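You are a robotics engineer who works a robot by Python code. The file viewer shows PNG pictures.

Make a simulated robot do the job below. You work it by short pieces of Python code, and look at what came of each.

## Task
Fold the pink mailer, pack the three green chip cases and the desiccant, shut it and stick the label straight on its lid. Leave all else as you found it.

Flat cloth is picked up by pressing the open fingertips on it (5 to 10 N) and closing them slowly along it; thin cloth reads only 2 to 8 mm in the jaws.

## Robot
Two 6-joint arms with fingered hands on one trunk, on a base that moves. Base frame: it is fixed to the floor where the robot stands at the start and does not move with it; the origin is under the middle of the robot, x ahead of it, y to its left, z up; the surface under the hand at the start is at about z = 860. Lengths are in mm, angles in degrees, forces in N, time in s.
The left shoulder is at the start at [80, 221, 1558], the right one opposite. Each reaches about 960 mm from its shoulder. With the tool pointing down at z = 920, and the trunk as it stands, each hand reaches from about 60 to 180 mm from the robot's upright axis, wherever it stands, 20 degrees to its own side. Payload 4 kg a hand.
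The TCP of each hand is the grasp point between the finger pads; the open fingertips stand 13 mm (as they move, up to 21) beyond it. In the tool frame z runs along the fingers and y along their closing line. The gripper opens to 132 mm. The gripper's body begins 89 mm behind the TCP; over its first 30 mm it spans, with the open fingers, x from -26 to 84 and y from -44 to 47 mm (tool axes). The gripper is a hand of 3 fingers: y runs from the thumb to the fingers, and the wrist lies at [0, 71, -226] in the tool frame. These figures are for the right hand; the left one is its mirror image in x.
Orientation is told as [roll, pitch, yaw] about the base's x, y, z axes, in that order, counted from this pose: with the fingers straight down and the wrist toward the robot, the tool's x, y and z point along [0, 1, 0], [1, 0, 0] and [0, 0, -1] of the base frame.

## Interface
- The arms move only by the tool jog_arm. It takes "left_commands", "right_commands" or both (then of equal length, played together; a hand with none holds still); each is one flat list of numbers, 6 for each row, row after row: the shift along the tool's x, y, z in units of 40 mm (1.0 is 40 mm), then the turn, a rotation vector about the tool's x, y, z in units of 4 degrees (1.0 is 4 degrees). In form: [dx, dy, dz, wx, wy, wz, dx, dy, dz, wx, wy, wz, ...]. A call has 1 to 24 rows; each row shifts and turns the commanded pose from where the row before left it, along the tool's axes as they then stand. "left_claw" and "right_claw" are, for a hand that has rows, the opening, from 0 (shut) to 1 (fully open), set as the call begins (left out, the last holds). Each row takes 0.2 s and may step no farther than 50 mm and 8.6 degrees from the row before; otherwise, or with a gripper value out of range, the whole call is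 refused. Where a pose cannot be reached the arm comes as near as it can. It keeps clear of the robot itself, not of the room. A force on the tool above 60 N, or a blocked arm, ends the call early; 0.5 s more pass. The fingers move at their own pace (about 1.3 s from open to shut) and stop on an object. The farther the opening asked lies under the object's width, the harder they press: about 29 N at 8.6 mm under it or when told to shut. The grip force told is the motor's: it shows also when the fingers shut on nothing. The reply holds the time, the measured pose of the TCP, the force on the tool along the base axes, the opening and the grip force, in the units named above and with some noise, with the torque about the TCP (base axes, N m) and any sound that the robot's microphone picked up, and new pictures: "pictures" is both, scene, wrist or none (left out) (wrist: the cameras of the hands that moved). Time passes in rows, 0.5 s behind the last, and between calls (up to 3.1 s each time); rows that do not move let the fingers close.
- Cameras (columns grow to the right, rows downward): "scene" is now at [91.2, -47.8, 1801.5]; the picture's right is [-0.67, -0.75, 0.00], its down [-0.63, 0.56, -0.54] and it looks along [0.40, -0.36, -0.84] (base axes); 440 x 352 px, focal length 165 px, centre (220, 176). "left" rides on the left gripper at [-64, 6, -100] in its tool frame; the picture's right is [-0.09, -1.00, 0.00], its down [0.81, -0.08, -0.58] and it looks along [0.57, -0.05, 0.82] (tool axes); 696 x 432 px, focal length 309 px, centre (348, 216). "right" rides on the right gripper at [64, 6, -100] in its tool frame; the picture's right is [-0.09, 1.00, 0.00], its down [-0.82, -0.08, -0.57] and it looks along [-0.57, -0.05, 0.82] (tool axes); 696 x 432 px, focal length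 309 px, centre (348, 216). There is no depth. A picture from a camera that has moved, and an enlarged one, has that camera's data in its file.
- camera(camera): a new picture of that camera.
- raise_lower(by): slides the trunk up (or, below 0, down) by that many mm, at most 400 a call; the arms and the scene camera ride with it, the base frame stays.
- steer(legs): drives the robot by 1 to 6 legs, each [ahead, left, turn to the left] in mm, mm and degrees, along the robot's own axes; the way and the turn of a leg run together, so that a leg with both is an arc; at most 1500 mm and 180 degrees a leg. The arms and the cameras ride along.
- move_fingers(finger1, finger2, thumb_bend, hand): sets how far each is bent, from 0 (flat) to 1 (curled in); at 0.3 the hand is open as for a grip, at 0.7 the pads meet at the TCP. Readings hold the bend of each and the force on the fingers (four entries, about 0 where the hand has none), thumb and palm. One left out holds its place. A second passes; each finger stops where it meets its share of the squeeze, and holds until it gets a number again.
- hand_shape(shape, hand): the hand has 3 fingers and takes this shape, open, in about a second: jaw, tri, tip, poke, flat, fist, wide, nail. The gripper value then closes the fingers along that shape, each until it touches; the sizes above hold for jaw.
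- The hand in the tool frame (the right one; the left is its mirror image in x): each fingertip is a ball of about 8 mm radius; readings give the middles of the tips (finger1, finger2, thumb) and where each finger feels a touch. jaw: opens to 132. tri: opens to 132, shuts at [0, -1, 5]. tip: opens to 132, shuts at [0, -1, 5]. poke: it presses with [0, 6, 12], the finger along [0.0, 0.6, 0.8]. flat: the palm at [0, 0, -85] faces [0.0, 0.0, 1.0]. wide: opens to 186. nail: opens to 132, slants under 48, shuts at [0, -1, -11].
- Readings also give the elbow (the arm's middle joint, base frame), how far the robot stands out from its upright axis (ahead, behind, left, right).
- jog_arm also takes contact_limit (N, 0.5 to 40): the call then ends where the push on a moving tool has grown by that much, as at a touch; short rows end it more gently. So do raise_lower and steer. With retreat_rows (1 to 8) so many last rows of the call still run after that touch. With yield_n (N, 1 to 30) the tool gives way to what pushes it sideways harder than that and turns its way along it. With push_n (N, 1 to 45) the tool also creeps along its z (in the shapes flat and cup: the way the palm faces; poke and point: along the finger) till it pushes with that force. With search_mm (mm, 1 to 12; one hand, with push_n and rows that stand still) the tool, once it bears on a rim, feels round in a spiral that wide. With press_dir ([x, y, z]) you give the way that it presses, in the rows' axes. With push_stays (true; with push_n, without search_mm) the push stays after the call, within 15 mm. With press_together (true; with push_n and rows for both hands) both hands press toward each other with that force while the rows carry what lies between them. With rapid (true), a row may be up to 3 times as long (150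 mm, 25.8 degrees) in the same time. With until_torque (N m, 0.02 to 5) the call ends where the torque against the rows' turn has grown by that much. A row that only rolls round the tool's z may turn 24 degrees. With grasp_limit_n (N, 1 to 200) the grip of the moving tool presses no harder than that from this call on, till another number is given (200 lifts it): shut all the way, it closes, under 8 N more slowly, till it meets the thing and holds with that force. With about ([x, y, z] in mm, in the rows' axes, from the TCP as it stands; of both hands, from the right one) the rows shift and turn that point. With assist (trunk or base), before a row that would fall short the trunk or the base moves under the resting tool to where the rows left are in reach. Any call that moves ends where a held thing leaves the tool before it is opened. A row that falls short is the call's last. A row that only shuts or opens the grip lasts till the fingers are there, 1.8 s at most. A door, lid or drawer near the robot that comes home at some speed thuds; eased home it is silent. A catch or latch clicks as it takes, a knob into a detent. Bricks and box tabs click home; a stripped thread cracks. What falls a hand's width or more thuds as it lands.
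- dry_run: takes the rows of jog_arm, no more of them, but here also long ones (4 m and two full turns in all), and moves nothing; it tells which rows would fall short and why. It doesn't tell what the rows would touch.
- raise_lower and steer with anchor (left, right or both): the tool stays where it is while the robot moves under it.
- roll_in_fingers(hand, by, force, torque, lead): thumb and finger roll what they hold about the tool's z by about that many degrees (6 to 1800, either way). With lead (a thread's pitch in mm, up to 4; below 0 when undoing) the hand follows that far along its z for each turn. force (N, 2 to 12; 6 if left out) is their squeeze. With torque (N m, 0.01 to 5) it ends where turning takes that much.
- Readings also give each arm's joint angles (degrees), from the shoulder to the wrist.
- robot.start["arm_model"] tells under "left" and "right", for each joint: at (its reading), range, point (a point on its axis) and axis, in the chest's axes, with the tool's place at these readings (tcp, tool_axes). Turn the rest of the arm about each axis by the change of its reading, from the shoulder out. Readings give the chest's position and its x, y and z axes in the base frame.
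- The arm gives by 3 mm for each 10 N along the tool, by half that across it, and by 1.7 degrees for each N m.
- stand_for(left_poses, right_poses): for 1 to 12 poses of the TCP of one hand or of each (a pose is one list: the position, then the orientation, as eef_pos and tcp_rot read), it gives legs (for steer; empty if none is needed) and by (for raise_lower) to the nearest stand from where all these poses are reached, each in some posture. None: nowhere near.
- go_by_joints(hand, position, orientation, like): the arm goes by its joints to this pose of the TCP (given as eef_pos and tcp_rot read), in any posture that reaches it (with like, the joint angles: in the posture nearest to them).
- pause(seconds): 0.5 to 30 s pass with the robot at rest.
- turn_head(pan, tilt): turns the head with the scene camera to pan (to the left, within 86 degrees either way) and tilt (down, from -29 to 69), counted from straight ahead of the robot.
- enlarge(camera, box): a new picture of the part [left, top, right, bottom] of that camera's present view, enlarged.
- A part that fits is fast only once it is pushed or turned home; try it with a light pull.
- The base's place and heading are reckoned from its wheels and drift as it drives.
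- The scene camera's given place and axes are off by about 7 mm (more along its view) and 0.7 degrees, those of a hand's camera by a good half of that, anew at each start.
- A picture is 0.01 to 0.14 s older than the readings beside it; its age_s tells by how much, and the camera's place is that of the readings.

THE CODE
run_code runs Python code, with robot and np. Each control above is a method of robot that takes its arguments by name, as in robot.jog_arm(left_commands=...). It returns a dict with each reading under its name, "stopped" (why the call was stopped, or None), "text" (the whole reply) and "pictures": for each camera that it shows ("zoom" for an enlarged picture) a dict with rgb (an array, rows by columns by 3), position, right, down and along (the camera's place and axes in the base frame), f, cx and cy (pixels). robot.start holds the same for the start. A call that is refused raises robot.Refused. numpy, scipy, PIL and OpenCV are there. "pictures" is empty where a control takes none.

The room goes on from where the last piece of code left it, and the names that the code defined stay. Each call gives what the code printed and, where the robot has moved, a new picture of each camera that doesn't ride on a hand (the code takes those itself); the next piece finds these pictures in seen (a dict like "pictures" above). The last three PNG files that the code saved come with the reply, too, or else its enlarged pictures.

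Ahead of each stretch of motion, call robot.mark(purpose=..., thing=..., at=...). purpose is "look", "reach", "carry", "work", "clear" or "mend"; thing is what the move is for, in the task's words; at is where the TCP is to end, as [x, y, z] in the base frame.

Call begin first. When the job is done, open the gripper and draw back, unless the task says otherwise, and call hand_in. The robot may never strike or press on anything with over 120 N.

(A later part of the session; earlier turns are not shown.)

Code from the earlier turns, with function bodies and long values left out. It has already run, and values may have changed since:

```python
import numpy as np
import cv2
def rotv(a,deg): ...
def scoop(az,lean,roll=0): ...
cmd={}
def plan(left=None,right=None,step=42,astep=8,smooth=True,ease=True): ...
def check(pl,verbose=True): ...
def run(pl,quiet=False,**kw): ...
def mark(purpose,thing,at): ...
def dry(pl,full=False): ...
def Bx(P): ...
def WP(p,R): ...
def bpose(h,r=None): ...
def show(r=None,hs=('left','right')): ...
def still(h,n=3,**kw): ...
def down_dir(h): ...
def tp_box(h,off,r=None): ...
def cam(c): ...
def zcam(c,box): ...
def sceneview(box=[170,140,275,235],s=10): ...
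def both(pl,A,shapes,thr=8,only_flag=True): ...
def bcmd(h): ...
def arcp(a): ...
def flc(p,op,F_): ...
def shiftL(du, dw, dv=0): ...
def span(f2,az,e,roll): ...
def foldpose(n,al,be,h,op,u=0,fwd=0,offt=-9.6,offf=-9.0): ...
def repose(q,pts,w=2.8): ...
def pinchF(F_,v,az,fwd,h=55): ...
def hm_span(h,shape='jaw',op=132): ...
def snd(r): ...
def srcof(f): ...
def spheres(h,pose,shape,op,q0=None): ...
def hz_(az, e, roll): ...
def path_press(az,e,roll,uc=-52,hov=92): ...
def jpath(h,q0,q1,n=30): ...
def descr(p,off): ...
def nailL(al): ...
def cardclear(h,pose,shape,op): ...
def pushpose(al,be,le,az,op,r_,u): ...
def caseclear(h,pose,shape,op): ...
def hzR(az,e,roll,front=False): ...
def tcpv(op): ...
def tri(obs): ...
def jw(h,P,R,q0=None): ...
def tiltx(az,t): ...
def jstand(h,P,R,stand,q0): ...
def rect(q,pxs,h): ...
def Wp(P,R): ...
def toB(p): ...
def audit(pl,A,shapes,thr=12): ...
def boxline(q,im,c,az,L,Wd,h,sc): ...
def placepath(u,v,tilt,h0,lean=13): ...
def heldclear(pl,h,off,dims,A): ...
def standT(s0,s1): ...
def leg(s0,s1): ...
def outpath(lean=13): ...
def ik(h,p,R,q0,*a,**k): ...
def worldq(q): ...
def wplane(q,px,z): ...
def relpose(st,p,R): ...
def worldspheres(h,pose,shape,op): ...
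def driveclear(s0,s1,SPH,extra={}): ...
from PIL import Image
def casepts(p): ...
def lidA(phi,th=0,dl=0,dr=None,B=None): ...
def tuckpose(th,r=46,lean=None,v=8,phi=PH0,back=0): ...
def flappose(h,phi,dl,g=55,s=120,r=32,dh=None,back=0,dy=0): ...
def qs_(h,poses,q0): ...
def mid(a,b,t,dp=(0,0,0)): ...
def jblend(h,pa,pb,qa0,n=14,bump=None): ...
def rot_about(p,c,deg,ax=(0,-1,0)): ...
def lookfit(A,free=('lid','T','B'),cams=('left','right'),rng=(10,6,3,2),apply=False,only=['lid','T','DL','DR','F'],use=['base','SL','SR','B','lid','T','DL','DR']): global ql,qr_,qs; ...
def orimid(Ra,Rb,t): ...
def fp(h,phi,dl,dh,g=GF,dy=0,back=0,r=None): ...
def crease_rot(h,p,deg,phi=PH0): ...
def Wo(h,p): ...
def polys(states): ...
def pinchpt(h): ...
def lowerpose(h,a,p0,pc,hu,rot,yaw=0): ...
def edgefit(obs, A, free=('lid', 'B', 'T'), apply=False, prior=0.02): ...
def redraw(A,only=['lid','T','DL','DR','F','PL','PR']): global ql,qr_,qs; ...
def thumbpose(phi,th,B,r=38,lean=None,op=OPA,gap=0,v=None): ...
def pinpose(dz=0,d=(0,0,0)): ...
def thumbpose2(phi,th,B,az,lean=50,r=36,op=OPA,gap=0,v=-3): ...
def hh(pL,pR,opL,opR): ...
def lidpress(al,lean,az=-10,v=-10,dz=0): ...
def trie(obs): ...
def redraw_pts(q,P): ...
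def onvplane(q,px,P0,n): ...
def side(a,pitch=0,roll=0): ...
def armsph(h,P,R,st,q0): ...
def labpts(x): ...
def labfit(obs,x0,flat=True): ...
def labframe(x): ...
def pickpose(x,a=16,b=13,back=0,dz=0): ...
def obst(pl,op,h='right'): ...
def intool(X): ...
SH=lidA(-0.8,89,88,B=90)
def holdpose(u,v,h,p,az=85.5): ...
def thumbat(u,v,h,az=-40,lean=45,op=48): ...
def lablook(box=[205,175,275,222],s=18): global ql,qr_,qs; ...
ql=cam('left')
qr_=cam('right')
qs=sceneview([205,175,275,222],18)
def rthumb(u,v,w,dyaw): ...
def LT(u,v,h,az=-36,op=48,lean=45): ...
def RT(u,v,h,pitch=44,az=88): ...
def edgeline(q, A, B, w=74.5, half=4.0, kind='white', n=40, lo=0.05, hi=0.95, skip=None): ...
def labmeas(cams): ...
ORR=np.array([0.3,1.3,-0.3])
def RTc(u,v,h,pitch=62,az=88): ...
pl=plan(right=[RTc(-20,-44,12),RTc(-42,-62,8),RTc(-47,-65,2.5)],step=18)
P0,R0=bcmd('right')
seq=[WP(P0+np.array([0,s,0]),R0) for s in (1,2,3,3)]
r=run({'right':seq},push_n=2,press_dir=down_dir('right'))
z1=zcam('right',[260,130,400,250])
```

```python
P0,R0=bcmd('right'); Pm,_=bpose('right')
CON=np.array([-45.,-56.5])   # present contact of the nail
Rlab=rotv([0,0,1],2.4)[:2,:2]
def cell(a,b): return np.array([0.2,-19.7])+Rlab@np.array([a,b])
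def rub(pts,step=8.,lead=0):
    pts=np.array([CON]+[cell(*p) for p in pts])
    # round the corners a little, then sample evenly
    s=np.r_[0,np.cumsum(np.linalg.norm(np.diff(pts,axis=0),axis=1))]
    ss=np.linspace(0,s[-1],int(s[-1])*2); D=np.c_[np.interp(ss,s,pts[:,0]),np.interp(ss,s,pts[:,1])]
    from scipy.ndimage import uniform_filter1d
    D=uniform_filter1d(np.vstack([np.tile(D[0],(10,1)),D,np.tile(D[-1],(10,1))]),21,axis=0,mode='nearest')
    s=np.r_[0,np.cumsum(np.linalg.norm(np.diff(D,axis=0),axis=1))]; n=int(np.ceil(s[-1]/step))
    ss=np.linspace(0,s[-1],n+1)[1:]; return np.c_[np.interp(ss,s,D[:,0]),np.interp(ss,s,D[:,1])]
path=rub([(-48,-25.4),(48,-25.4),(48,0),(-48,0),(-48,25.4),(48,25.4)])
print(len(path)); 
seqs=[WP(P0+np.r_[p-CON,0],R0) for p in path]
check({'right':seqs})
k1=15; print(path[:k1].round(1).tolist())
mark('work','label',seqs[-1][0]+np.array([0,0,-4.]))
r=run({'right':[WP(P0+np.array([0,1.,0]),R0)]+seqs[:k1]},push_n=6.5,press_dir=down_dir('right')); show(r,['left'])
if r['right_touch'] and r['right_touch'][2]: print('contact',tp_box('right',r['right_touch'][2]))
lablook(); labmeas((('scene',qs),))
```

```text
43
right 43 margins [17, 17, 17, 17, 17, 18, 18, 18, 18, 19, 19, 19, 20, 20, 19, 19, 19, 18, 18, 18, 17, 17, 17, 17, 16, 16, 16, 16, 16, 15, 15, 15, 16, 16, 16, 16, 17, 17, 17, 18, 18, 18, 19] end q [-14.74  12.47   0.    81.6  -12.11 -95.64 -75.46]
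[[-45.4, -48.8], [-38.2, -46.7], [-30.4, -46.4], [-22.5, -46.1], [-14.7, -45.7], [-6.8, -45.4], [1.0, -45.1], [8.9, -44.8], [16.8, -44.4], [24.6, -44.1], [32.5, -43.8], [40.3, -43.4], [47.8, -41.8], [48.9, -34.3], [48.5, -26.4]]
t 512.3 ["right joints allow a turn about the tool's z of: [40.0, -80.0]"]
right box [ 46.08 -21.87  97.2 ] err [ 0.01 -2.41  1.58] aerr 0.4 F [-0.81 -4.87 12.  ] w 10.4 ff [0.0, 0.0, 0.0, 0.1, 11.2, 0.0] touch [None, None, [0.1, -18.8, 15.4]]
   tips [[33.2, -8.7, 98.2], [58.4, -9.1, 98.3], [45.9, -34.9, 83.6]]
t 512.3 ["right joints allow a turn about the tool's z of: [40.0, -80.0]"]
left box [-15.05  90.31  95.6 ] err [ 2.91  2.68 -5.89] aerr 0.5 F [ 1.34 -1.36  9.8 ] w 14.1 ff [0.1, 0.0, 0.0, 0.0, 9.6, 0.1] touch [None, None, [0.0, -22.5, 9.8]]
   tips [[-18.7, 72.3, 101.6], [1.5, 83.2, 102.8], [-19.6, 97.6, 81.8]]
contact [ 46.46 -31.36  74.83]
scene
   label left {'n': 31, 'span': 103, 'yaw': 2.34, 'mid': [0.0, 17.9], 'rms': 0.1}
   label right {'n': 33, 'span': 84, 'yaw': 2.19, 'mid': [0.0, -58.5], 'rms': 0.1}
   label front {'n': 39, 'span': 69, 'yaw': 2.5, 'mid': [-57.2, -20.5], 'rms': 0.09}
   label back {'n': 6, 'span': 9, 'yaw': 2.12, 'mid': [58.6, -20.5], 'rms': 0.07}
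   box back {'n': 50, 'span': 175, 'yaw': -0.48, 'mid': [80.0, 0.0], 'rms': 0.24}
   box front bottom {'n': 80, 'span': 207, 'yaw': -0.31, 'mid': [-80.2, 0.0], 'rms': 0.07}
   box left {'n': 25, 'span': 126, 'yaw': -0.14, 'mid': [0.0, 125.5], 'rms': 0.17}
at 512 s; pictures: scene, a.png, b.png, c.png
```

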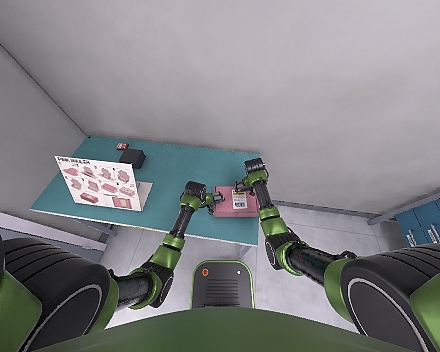

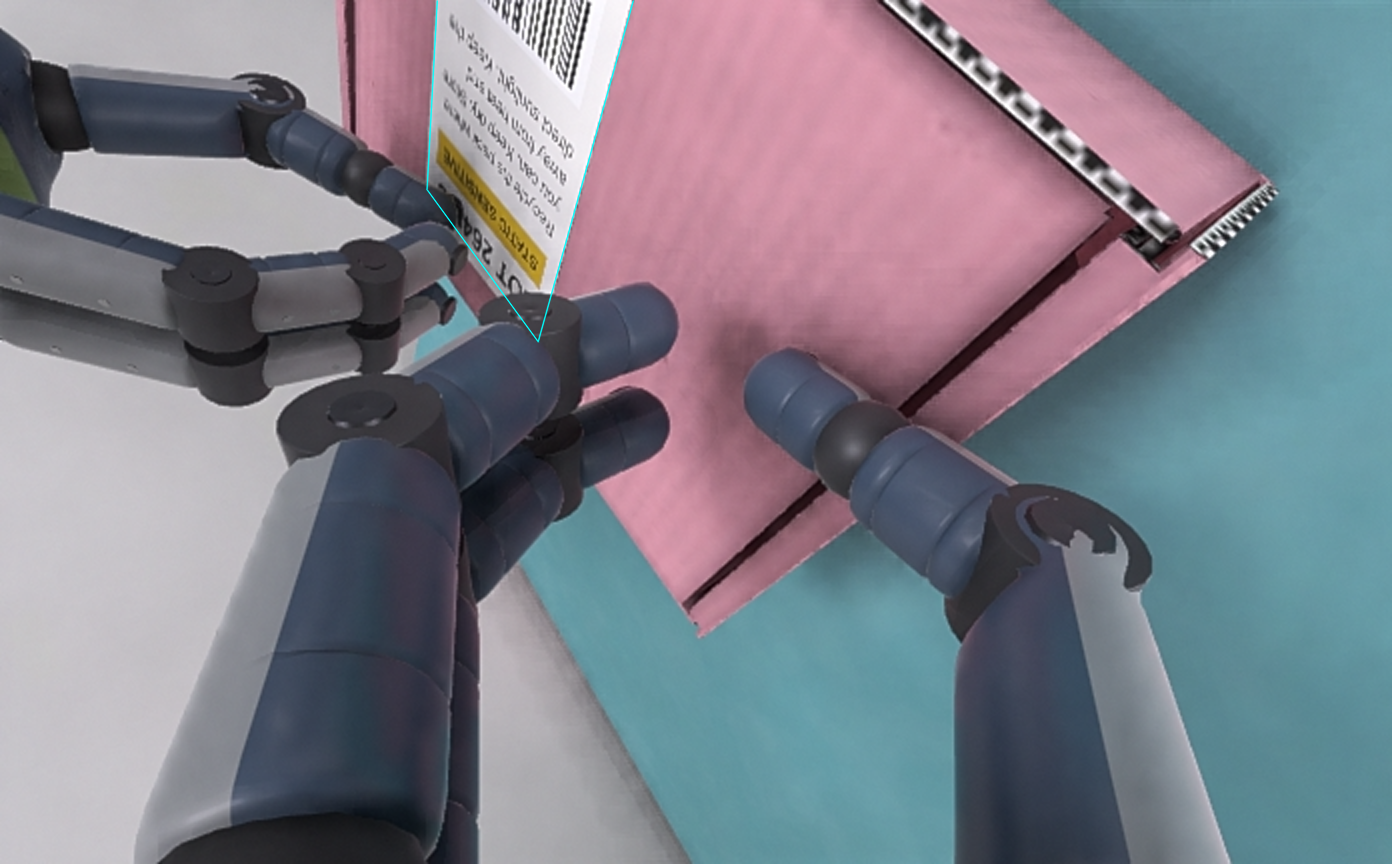

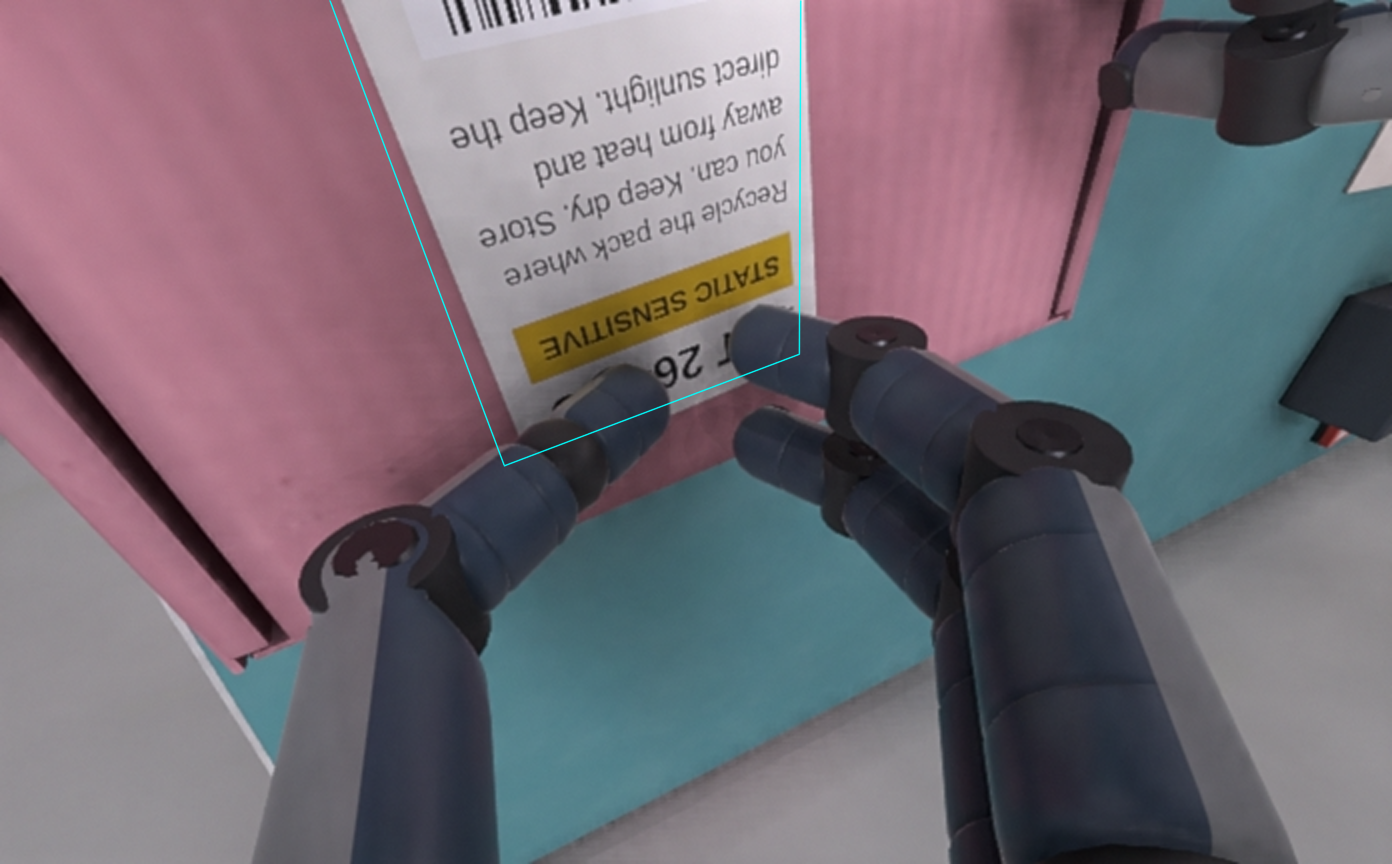

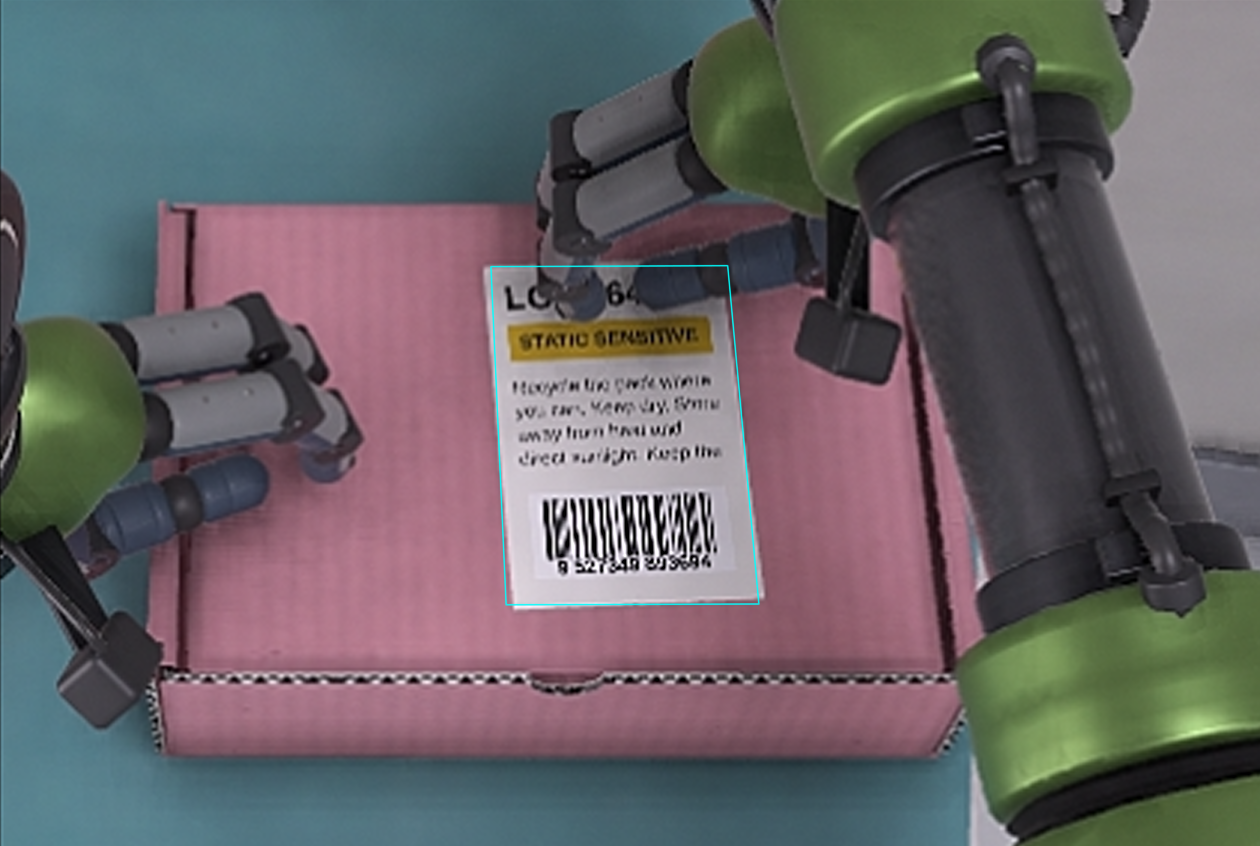

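```python
rest=[WP(P0+np.r_[p-CON+np.array([0,2.5]),0.025*(p[0]-48)+0.6],R0) for p in path[k1:]]
rest.append(WP(Bx(rest[-1][0])+np.array([2.,0,0]),R0))
mark('work','label',rest[-1][0])
for a,b in ((0,14),(14,len(rest))):
    r=run({'right':rest[a:b]},push_n=7.5,press_dir=down_dir('right'),quiet=True)
    print(r['right_force'],r['left_force'],'contact',tp_box('right',r['right_touch'][2]) if r['right_touch'] and r['right_touch'][2] else None, r['stopped'])
    if r['stopped']: break
show(r)
lablook(); labmeas((('scene',qs),))
```

```text
[1.0, -2.9, 9.9] [-0.2, -1.4, 11.3] contact [-50.4  -10.44  71.18] None
[-3.8, 0.0, 8.1] [0.2, -0.8, 9.3] contact [46.02 11.64 75.88] None
t 519.1 ["right joints allow a turn about the tool's z of: [40.0, -90.0]"]
left box [-15.13  90.81  96.1 ] err [ 2.83  3.18 -5.39] aerr 0.5 F [ 0.17 -0.81  9.3 ] w 12.5 ff [0.1, 0.0, 0.0, 0.0, 9.6, 0.0] touch [None, None, [-0.3, -22.1, 10.6]]
   tips [[-18.8, 72.8, 102.1], [1.4, 83.7, 103.3], [-19.6, 98.1, 82.2]]
right box [43.47 18.38 94.7 ] err [-3.17  1.24 -1.5 ] aerr 0.4 F [-3.8   0.16  8.1 ] w 9.4 ff [0.0, 0.0, 0.0, 0.1, 9.3, 0.0] touch [None, None, [-2.2, -14.8, 13.5]]
   tips [[30.6, 31.5, 95.8], [55.8, 31.2, 95.8], [43.7, 9.7, 84.9]]
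scene
   label left {'n': 28, 'span': 74, 'yaw': 2.25, 'mid': [0.0, 17.9], 'rms': 0.08}
   label right {'n': 24, 'span': 61, 'yaw': 2.18, 'mid': [0.0, -58.5], 'rms': 0.1}
   label front {'n': 39, 'span': 69, 'yaw': 2.54, 'mid': [-57.1, -20.5], 'rms': 0.09}
   label back None
   box back {'n': 29, 'span': 120, 'yaw': -0.53, 'mid': [80.0, 0.0], 'rms': 0.2}
   box front bottom {'n': 79, 'span': 204, 'yaw': -0.31, 'mid': [-80.2, 0.0], 'rms': 0.08}
   box left {'n': 23, 'span': 126, 'yaw': -0.14, 'mid': [0.0, 125.7], 'rms': 0.16}
at 519 s; pictures: scene, a.png, b.png, c.png
```

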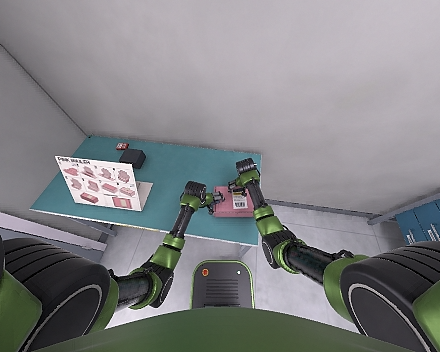

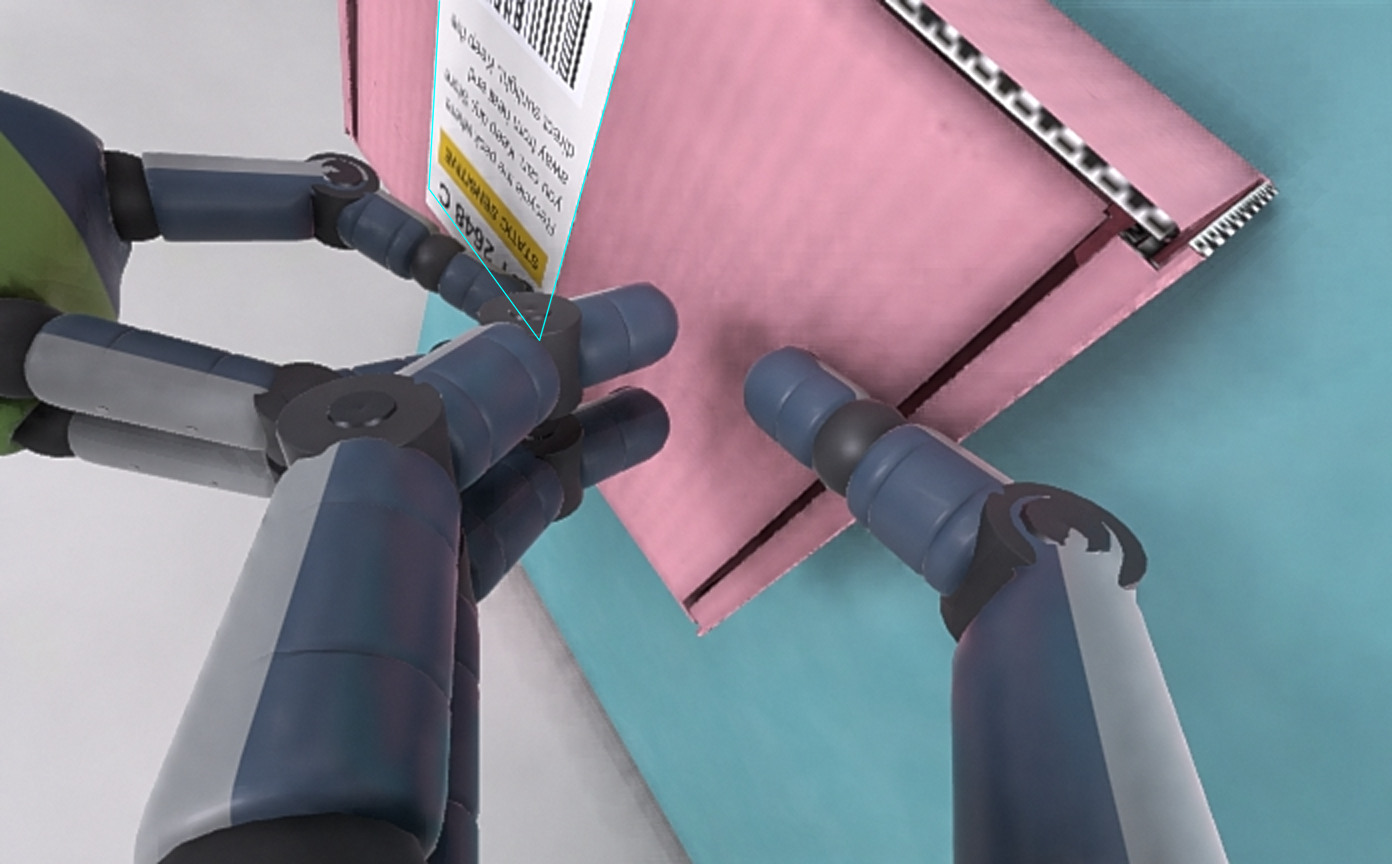

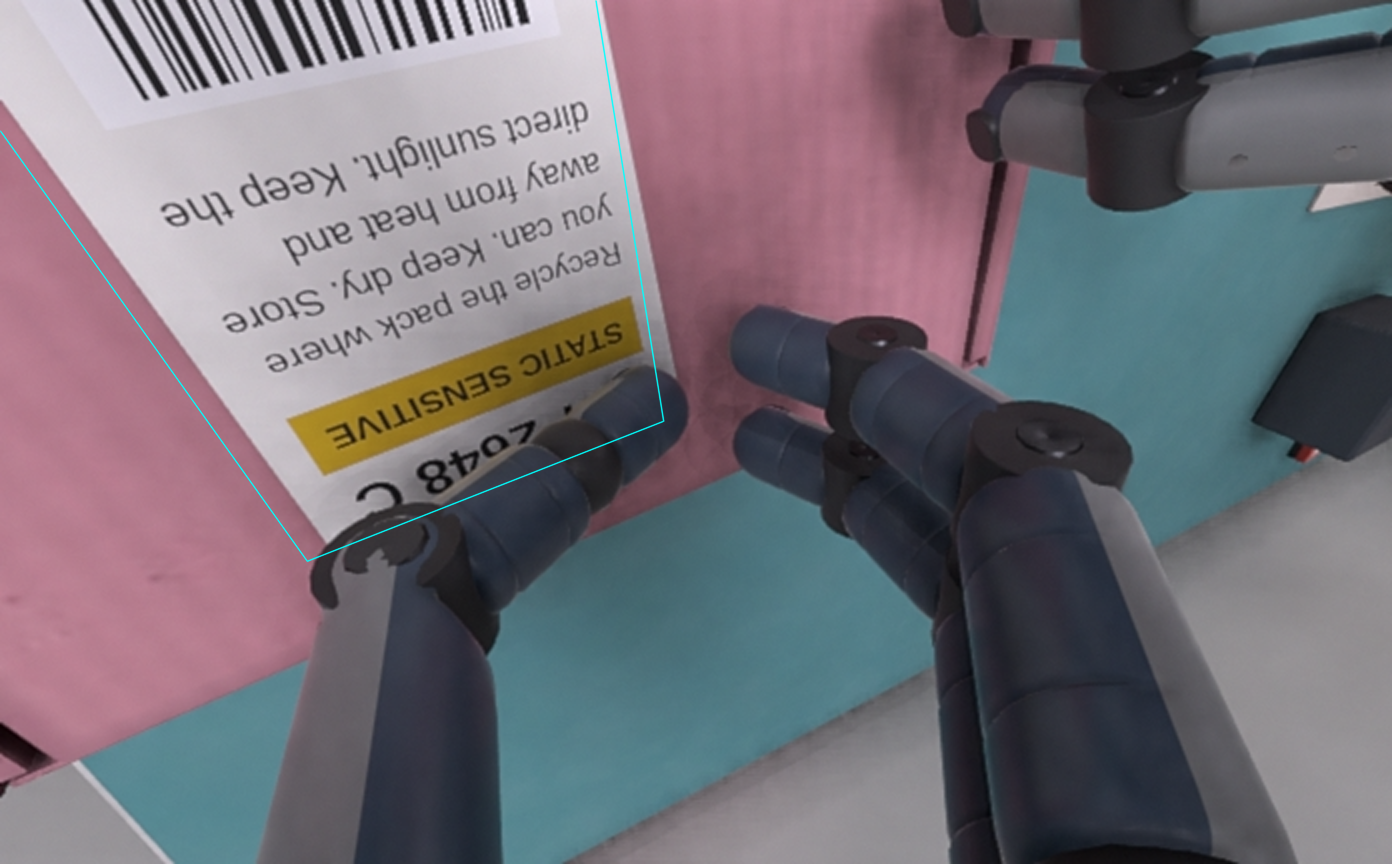

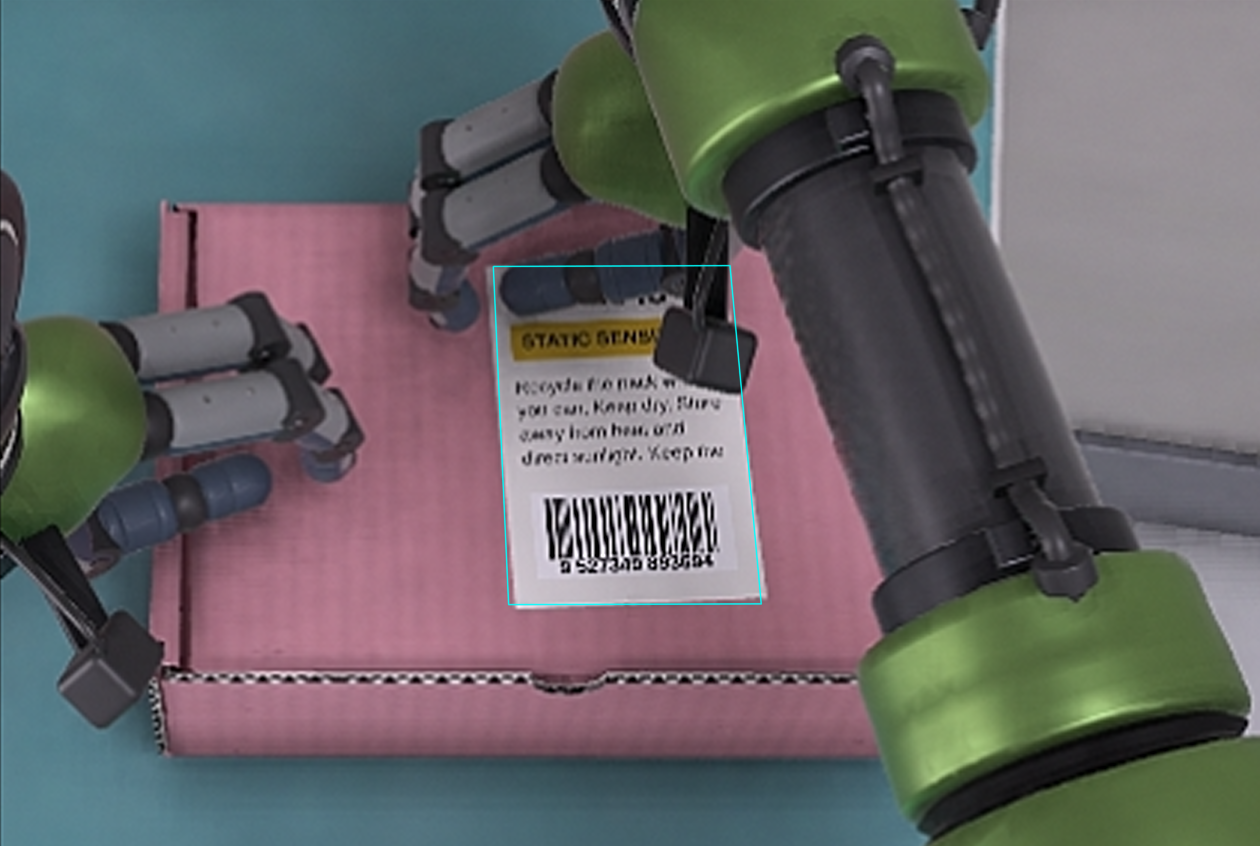

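```python
for h in ('left','right'):
    Pc,Rc=bcmd(h); Pm,_=bpose(h); cmd[h]=WP(np.array([Pc[0],Pc[1],Pm[2]-2.5]),Rc)
PL0,RL0=bcmd('left'); PR0,RR0=bcmd('right')
wl=[WP(PL0+np.array([0,1,14.]),RL0),WP(PL0+np.array([-12,14,52.]),RL0)]
wr=[WP(PR0+np.array([-1,-1,14.]),RR0),WP(PR0+np.array([-28,-42,52.]),rotv([1,0,0],7)@RR0)]
pl=plan(left=wl,right=wr,step=22,astep=4); check(pl)
mark('clear','label',pl['right'][-1][0])
r=run(pl)
lablook(); labmeas((('scene',qs),('right',qr_)))
Image.fromarray(cv2.resize(ql['rgb'],None,fx=2,fy=2,interpolation=cv2.INTER_CUBIC)).save('a.png'); Image.fromarray(cv2.resize(qr_['rgb'],None,fx=2,fy=2,interpolation=cv2.INTER_CUBIC)).save('b.png')
```

```text
left 5 margins [23, 21, 19, 17, 16] end q [-15.88  -5.01   0.   106.67   3.91 -98.5  -48.15]
right 5 margins [18, 15, 14, 13, 13] end q [  -6.7     7.04    0.     95.45   -5.3  -101.66  -83.46]
t 520.8 ["left joints allow a turn about the tool's z of: [100.0, -230.0]", "right joints allow a turn about the tool's z of: [20.0, -80.0]"]
left box [-28.74 105.19 142.9 ] err [ 1.22  3.56 -2.7 ] aerr 0.3 F [-0.28  0.51  0.  ] w 14.0 ff [0.0, 0.1, 0.0, 0.0, 0.1, 0.1] touch None
   tips [[-32.4, 87.2, 149.0], [-12.2, 98.1, 150.1], [-33.3, 112.4, 129.1]]
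right box [ 16.87 -23.84 141.7 ] err [-1.77  1.02 -2.5 ] aerr 0.2 F [-0.6   0.13  0.6 ] w 8.6 ff [0.0, 0.1, 0.0, 0.0, 0.1, 0.0] touch None
   tips [[4.0, -10.9, 144.4], [29.2, -11.3, 144.4], [16.5, -33.1, 130.1]]
scene
   label left {'n': 31, 'span': 103, 'yaw': 2.3, 'mid': [0.0, 17.9], 'rms': 0.07}
   label right {'n': 34, 'span': 87, 'yaw': 2.16, 'mid': [0.0, -58.5], 'rms': 0.09}
   label front {'n': 38, 'span': 69, 'yaw': 2.52, 'mid': [-56.9, -20.5], 'rms': 0.09}
   label back {'n': 8, 'span': 16, 'yaw': 3.06, 'mid': [59.2, -20.5], 'rms': 0.08}
   box back {'n': 44, 'span': 103, 'yaw': -0.22, 'mid': [80.4, 0.0], 'rms': 0.08}
   box front bottom {'n': 80, 'span': 207, 'yaw': -0.26, 'mid': [-80.1, 0.0], 'rms': 0.09}
   box left {'n': 22, 'span': 126, 'yaw': -0.24, 'mid': [0.0, 125.9], 'rms': 0.11}
right
   label left {'n': 31, 'span': 95, 'yaw': 3.56, 'mid': [0.0, 18.6], 'rms': 0.11}
   label right {'n': 40, 'span': 103, 'yaw': 2.63, 'mid': [0.0, -56.7], 'rms': 0.03}
   label front None
   label back None
   box back {'n': 16, 'span': 36, 'yaw': 0.46, 'mid': [80.6, 0.0], 'rms': 0.16}
   box front bottom None
   box left {'n': 45, 'span': 96, 'yaw': -0.28, 'mid': [0.0, 126.1], 'rms': 0.14}
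at 521 s; pictures: scene, c.png, a.png, b.png
```

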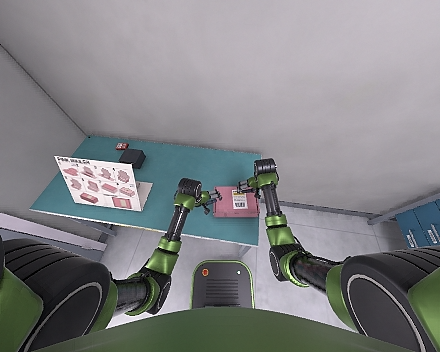

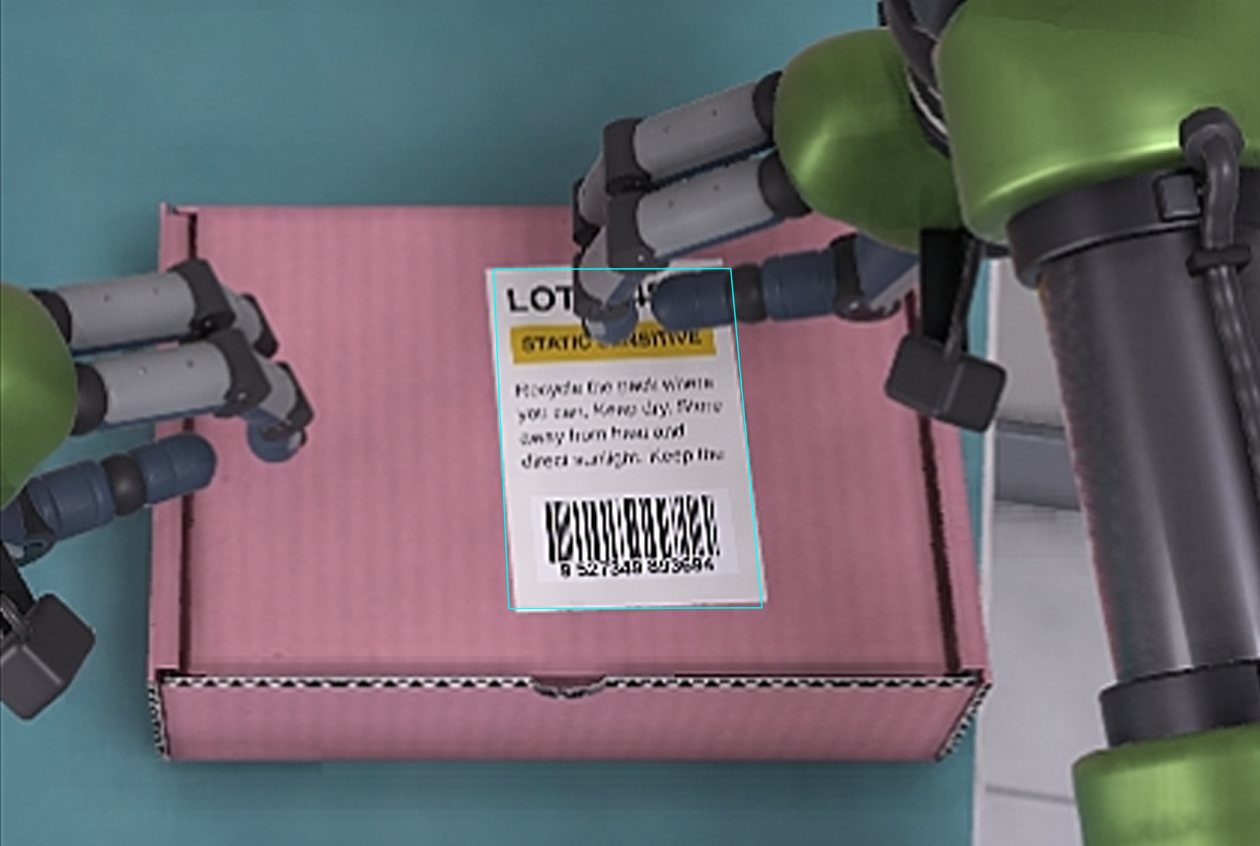

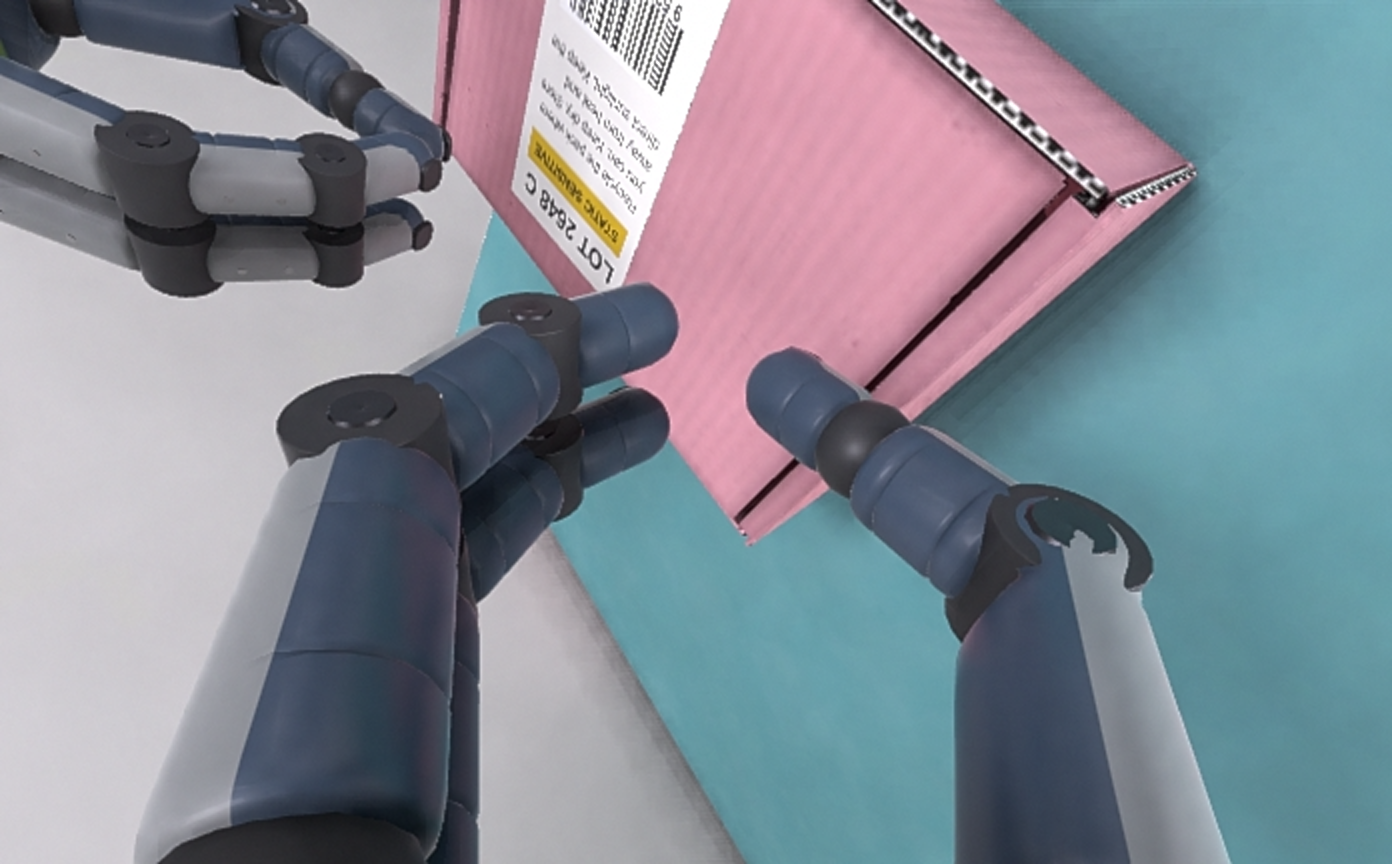

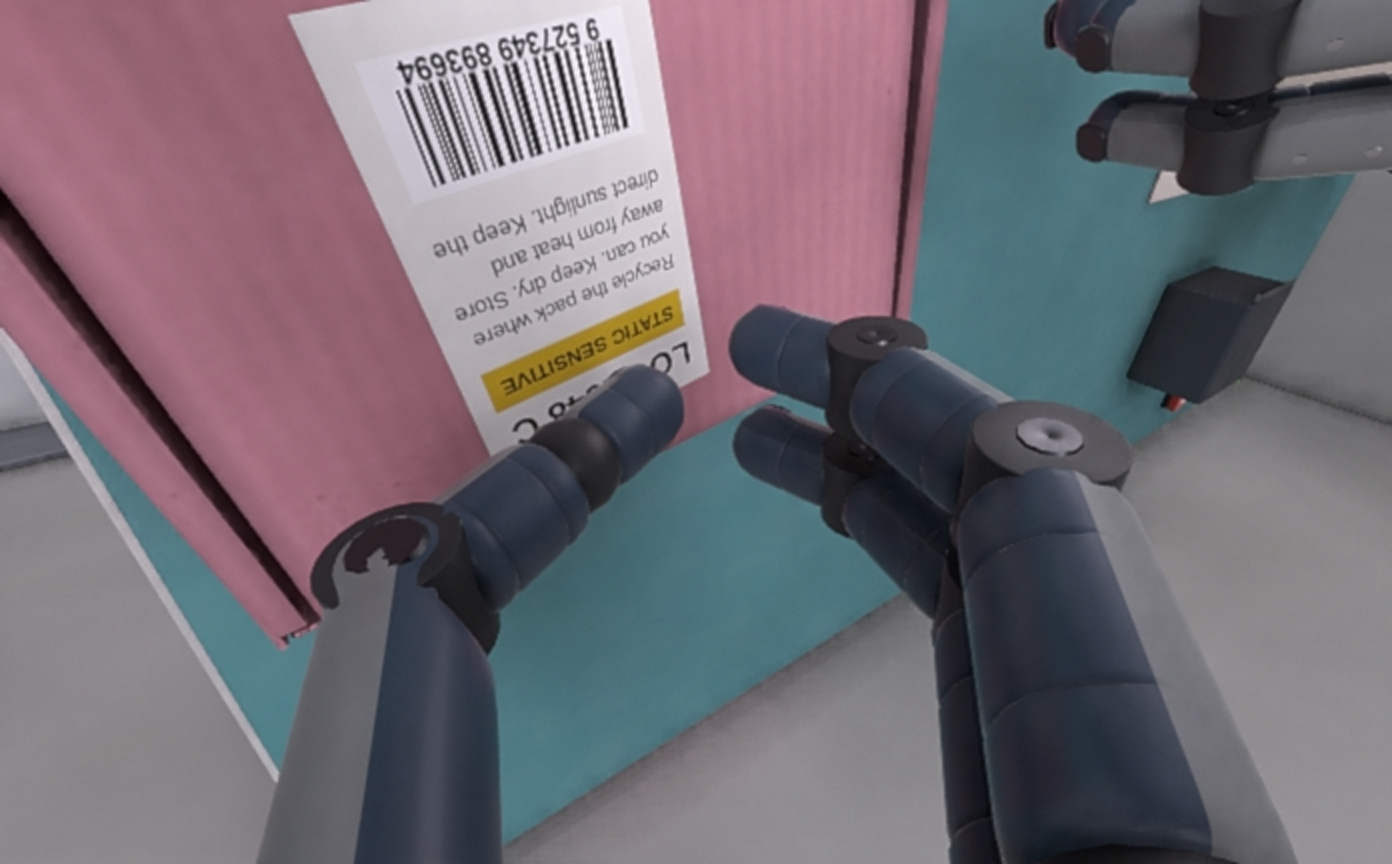

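```python
PL0,RL0=bcmd('left'); PR0,RR0=bcmd('right')
wl=[WP(PL0+np.array([-10,22,28.]),scoop(-63,51)),WP(np.array([-85,215,215.]),scoop(-52,68))]
wr=[WP(PR0+np.array([-12,-30,28.]),rotv([1,0,0],-48)@side(85)),WP(np.array([-85,-200,215.]),scoop(60,68))]
pl=plan(left=wl,right=wr,step=36,astep=7); check(pl)
both(pl,SH,{'left':('jaw',132),'right':('jaw',132)},thr=12)
print(pl['left'][-1][0],pl['right'][-1][0])
dry(pl)
```

```text
left 8 margins [16, 17, 19, 21, 23, 22, 22, 22] end q [ 16.56 -25.19   0.   124.94  25.9  -88.84 -66.28]
right 8 margins [12, 12, 11, 11, 10, 9, 8, 7] end q [  42.38   -9.61    0.    112.91   28.65 -107.67  -94.83]
0 {'left': [], 'right': []} L-R f1tip f1tip 23
[ 419.27 -415.16 1075.  ] [ 436.73 -829.79 1075.  ]
every row is in reach
at 521 s; pictures: scene
```

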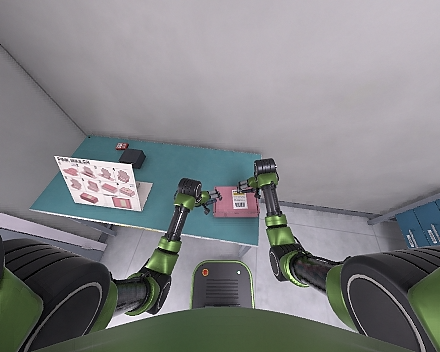

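```python
mark('clear','mailer',pl['right'][-1][0])
r=run(pl,left_claw=1.0,right_claw=1.0)
ql=cam('left'); qr_=cam('right'); qs=sceneview([205,175,275,222],18)
labmeas((('scene',qs),))
Image.fromarray(np.vstack([ql['rgb'],qr_['rgb']])).save('a.png'); Image.fromarray(qs['rgb']).save('b.png')
qw=sceneview([25,125,285,255],5); Image.fromarray(qw['rgb']).save('c.png')
```

```text
t 522.8 ["left joints allow a turn about the tool's z of: [70.0, -50.0]", "right joints allow a turn about the tool's z of: [10.0, -70.0]"]
left box [-83.64 218.   214.1 ] err [ 1.36  3.   -0.9 ] aerr 0.2 F [ 0.99 -0.14  0.2 ] w 130.8 ff [0.0, 0.0, 0.0, 0.0, 0.0, 0.0] touch None
   tips [[-73.5, 185.2, 280.9], [-54.3, 200.8, 278.9], [-98.3, 237.3, 142.7]]
right box [ -87.73 -199.99  214.8 ] err [-2.73  0.01 -0.2 ] aerr 0.2 F [ 0.2   0.09 -0.1 ] w 131.2 ff [0.0, 0.1, 0.0, 0.1, 0.1, 0.0] touch None
   tips [[-82.1, -165.3, 282.3], [-62.3, -178.0, 280.5], [-100.6, -220.3, 144.3]]
scene
   label left {'n': 32, 'span': 103, 'yaw': 2.23, 'mid': [0.0, 17.8], 'rms': 0.09}
   label right {'n': 40, 'span': 103, 'yaw': 2.13, 'mid': [0.0, -58.6], 'rms': 0.08}
   label front {'n': 39, 'span': 69, 'yaw': 2.51, 'mid': [-57.0, -20.5], 'rms': 0.09}
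   label back {'n': 24, 'span': 69, 'yaw': 2.61, 'mid': [59.0, -20.5], 'rms': 0.11}
   box back {'n': 80, 'span': 189, 'yaw': -0.18, 'mid': [80.5, 0.0], 'rms': 0.08}
   box front bottom {'n': 80, 'span': 207, 'yaw': -0.18, 'mid': [-80.2, 0.0], 'rms': 0.06}
   box left {'n': 60, 'span': 126, 'yaw': -0.32, 'mid': [0.0, 125.8], 'rms': 0.11}
at 523 s; pictures: scene, a.png, b.png, c.png
```

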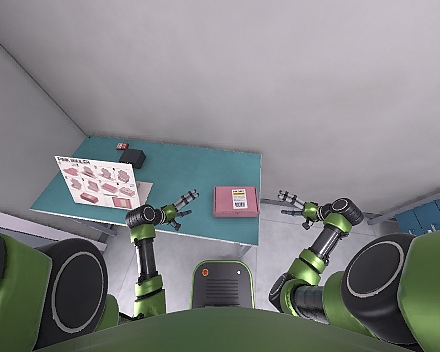

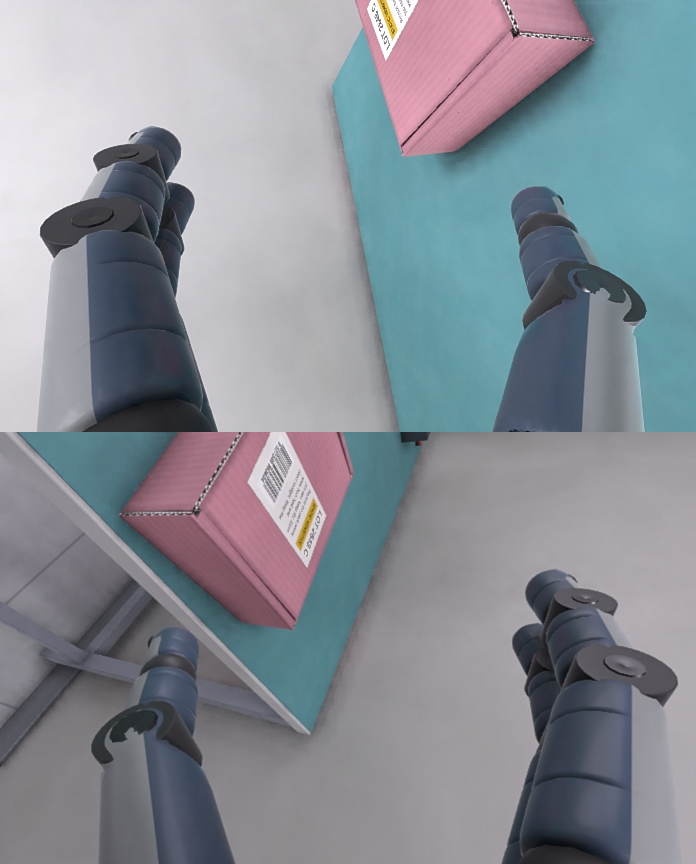

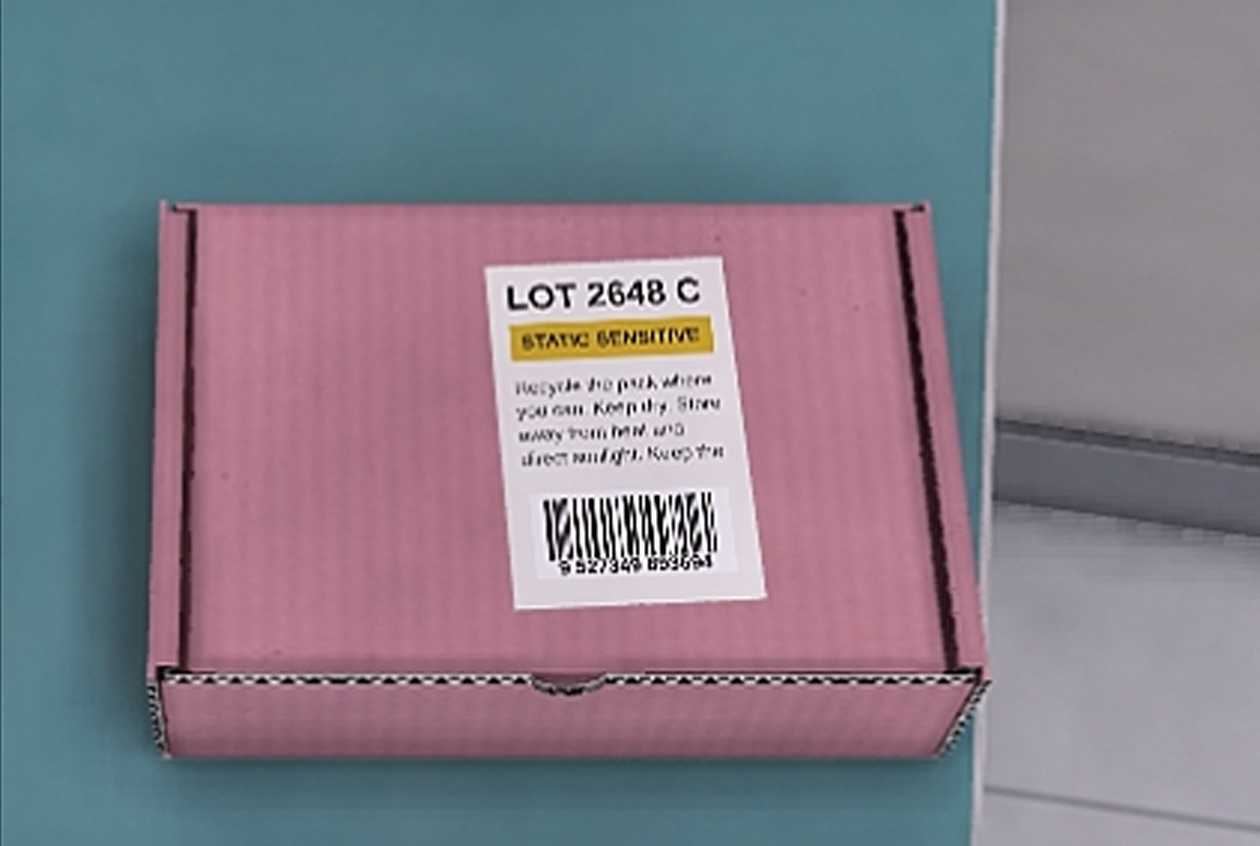

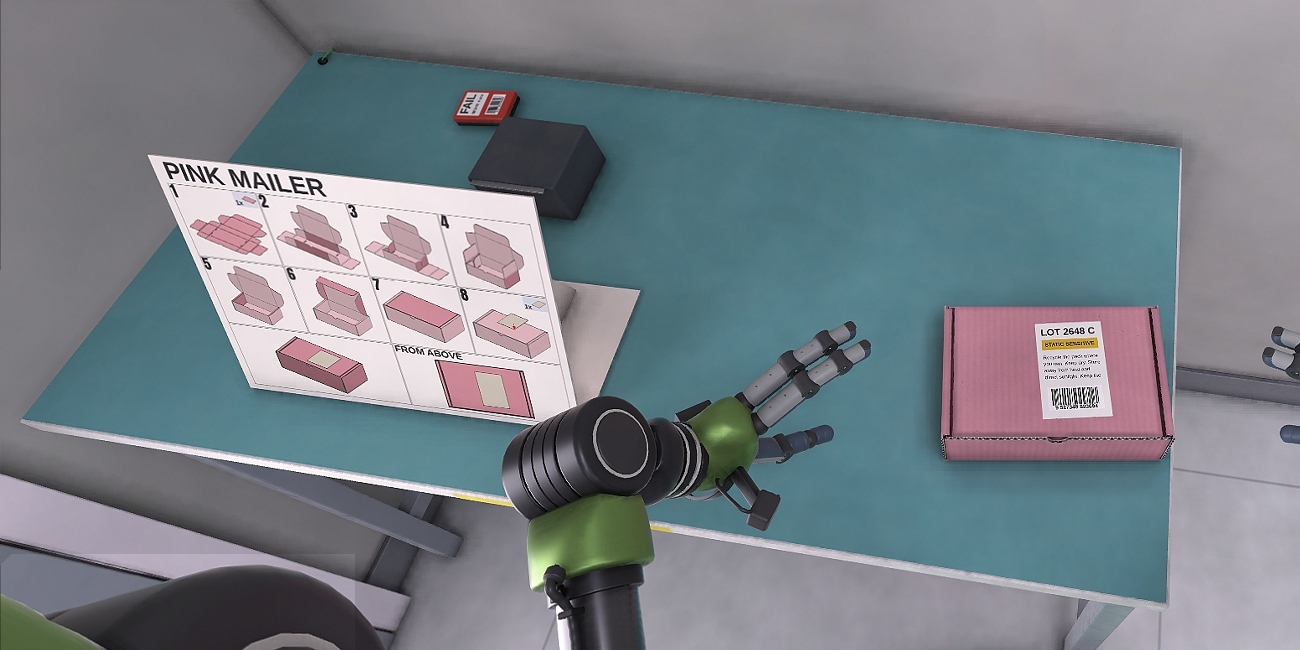

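Request:
hand_in()

```text
Handed in.
```

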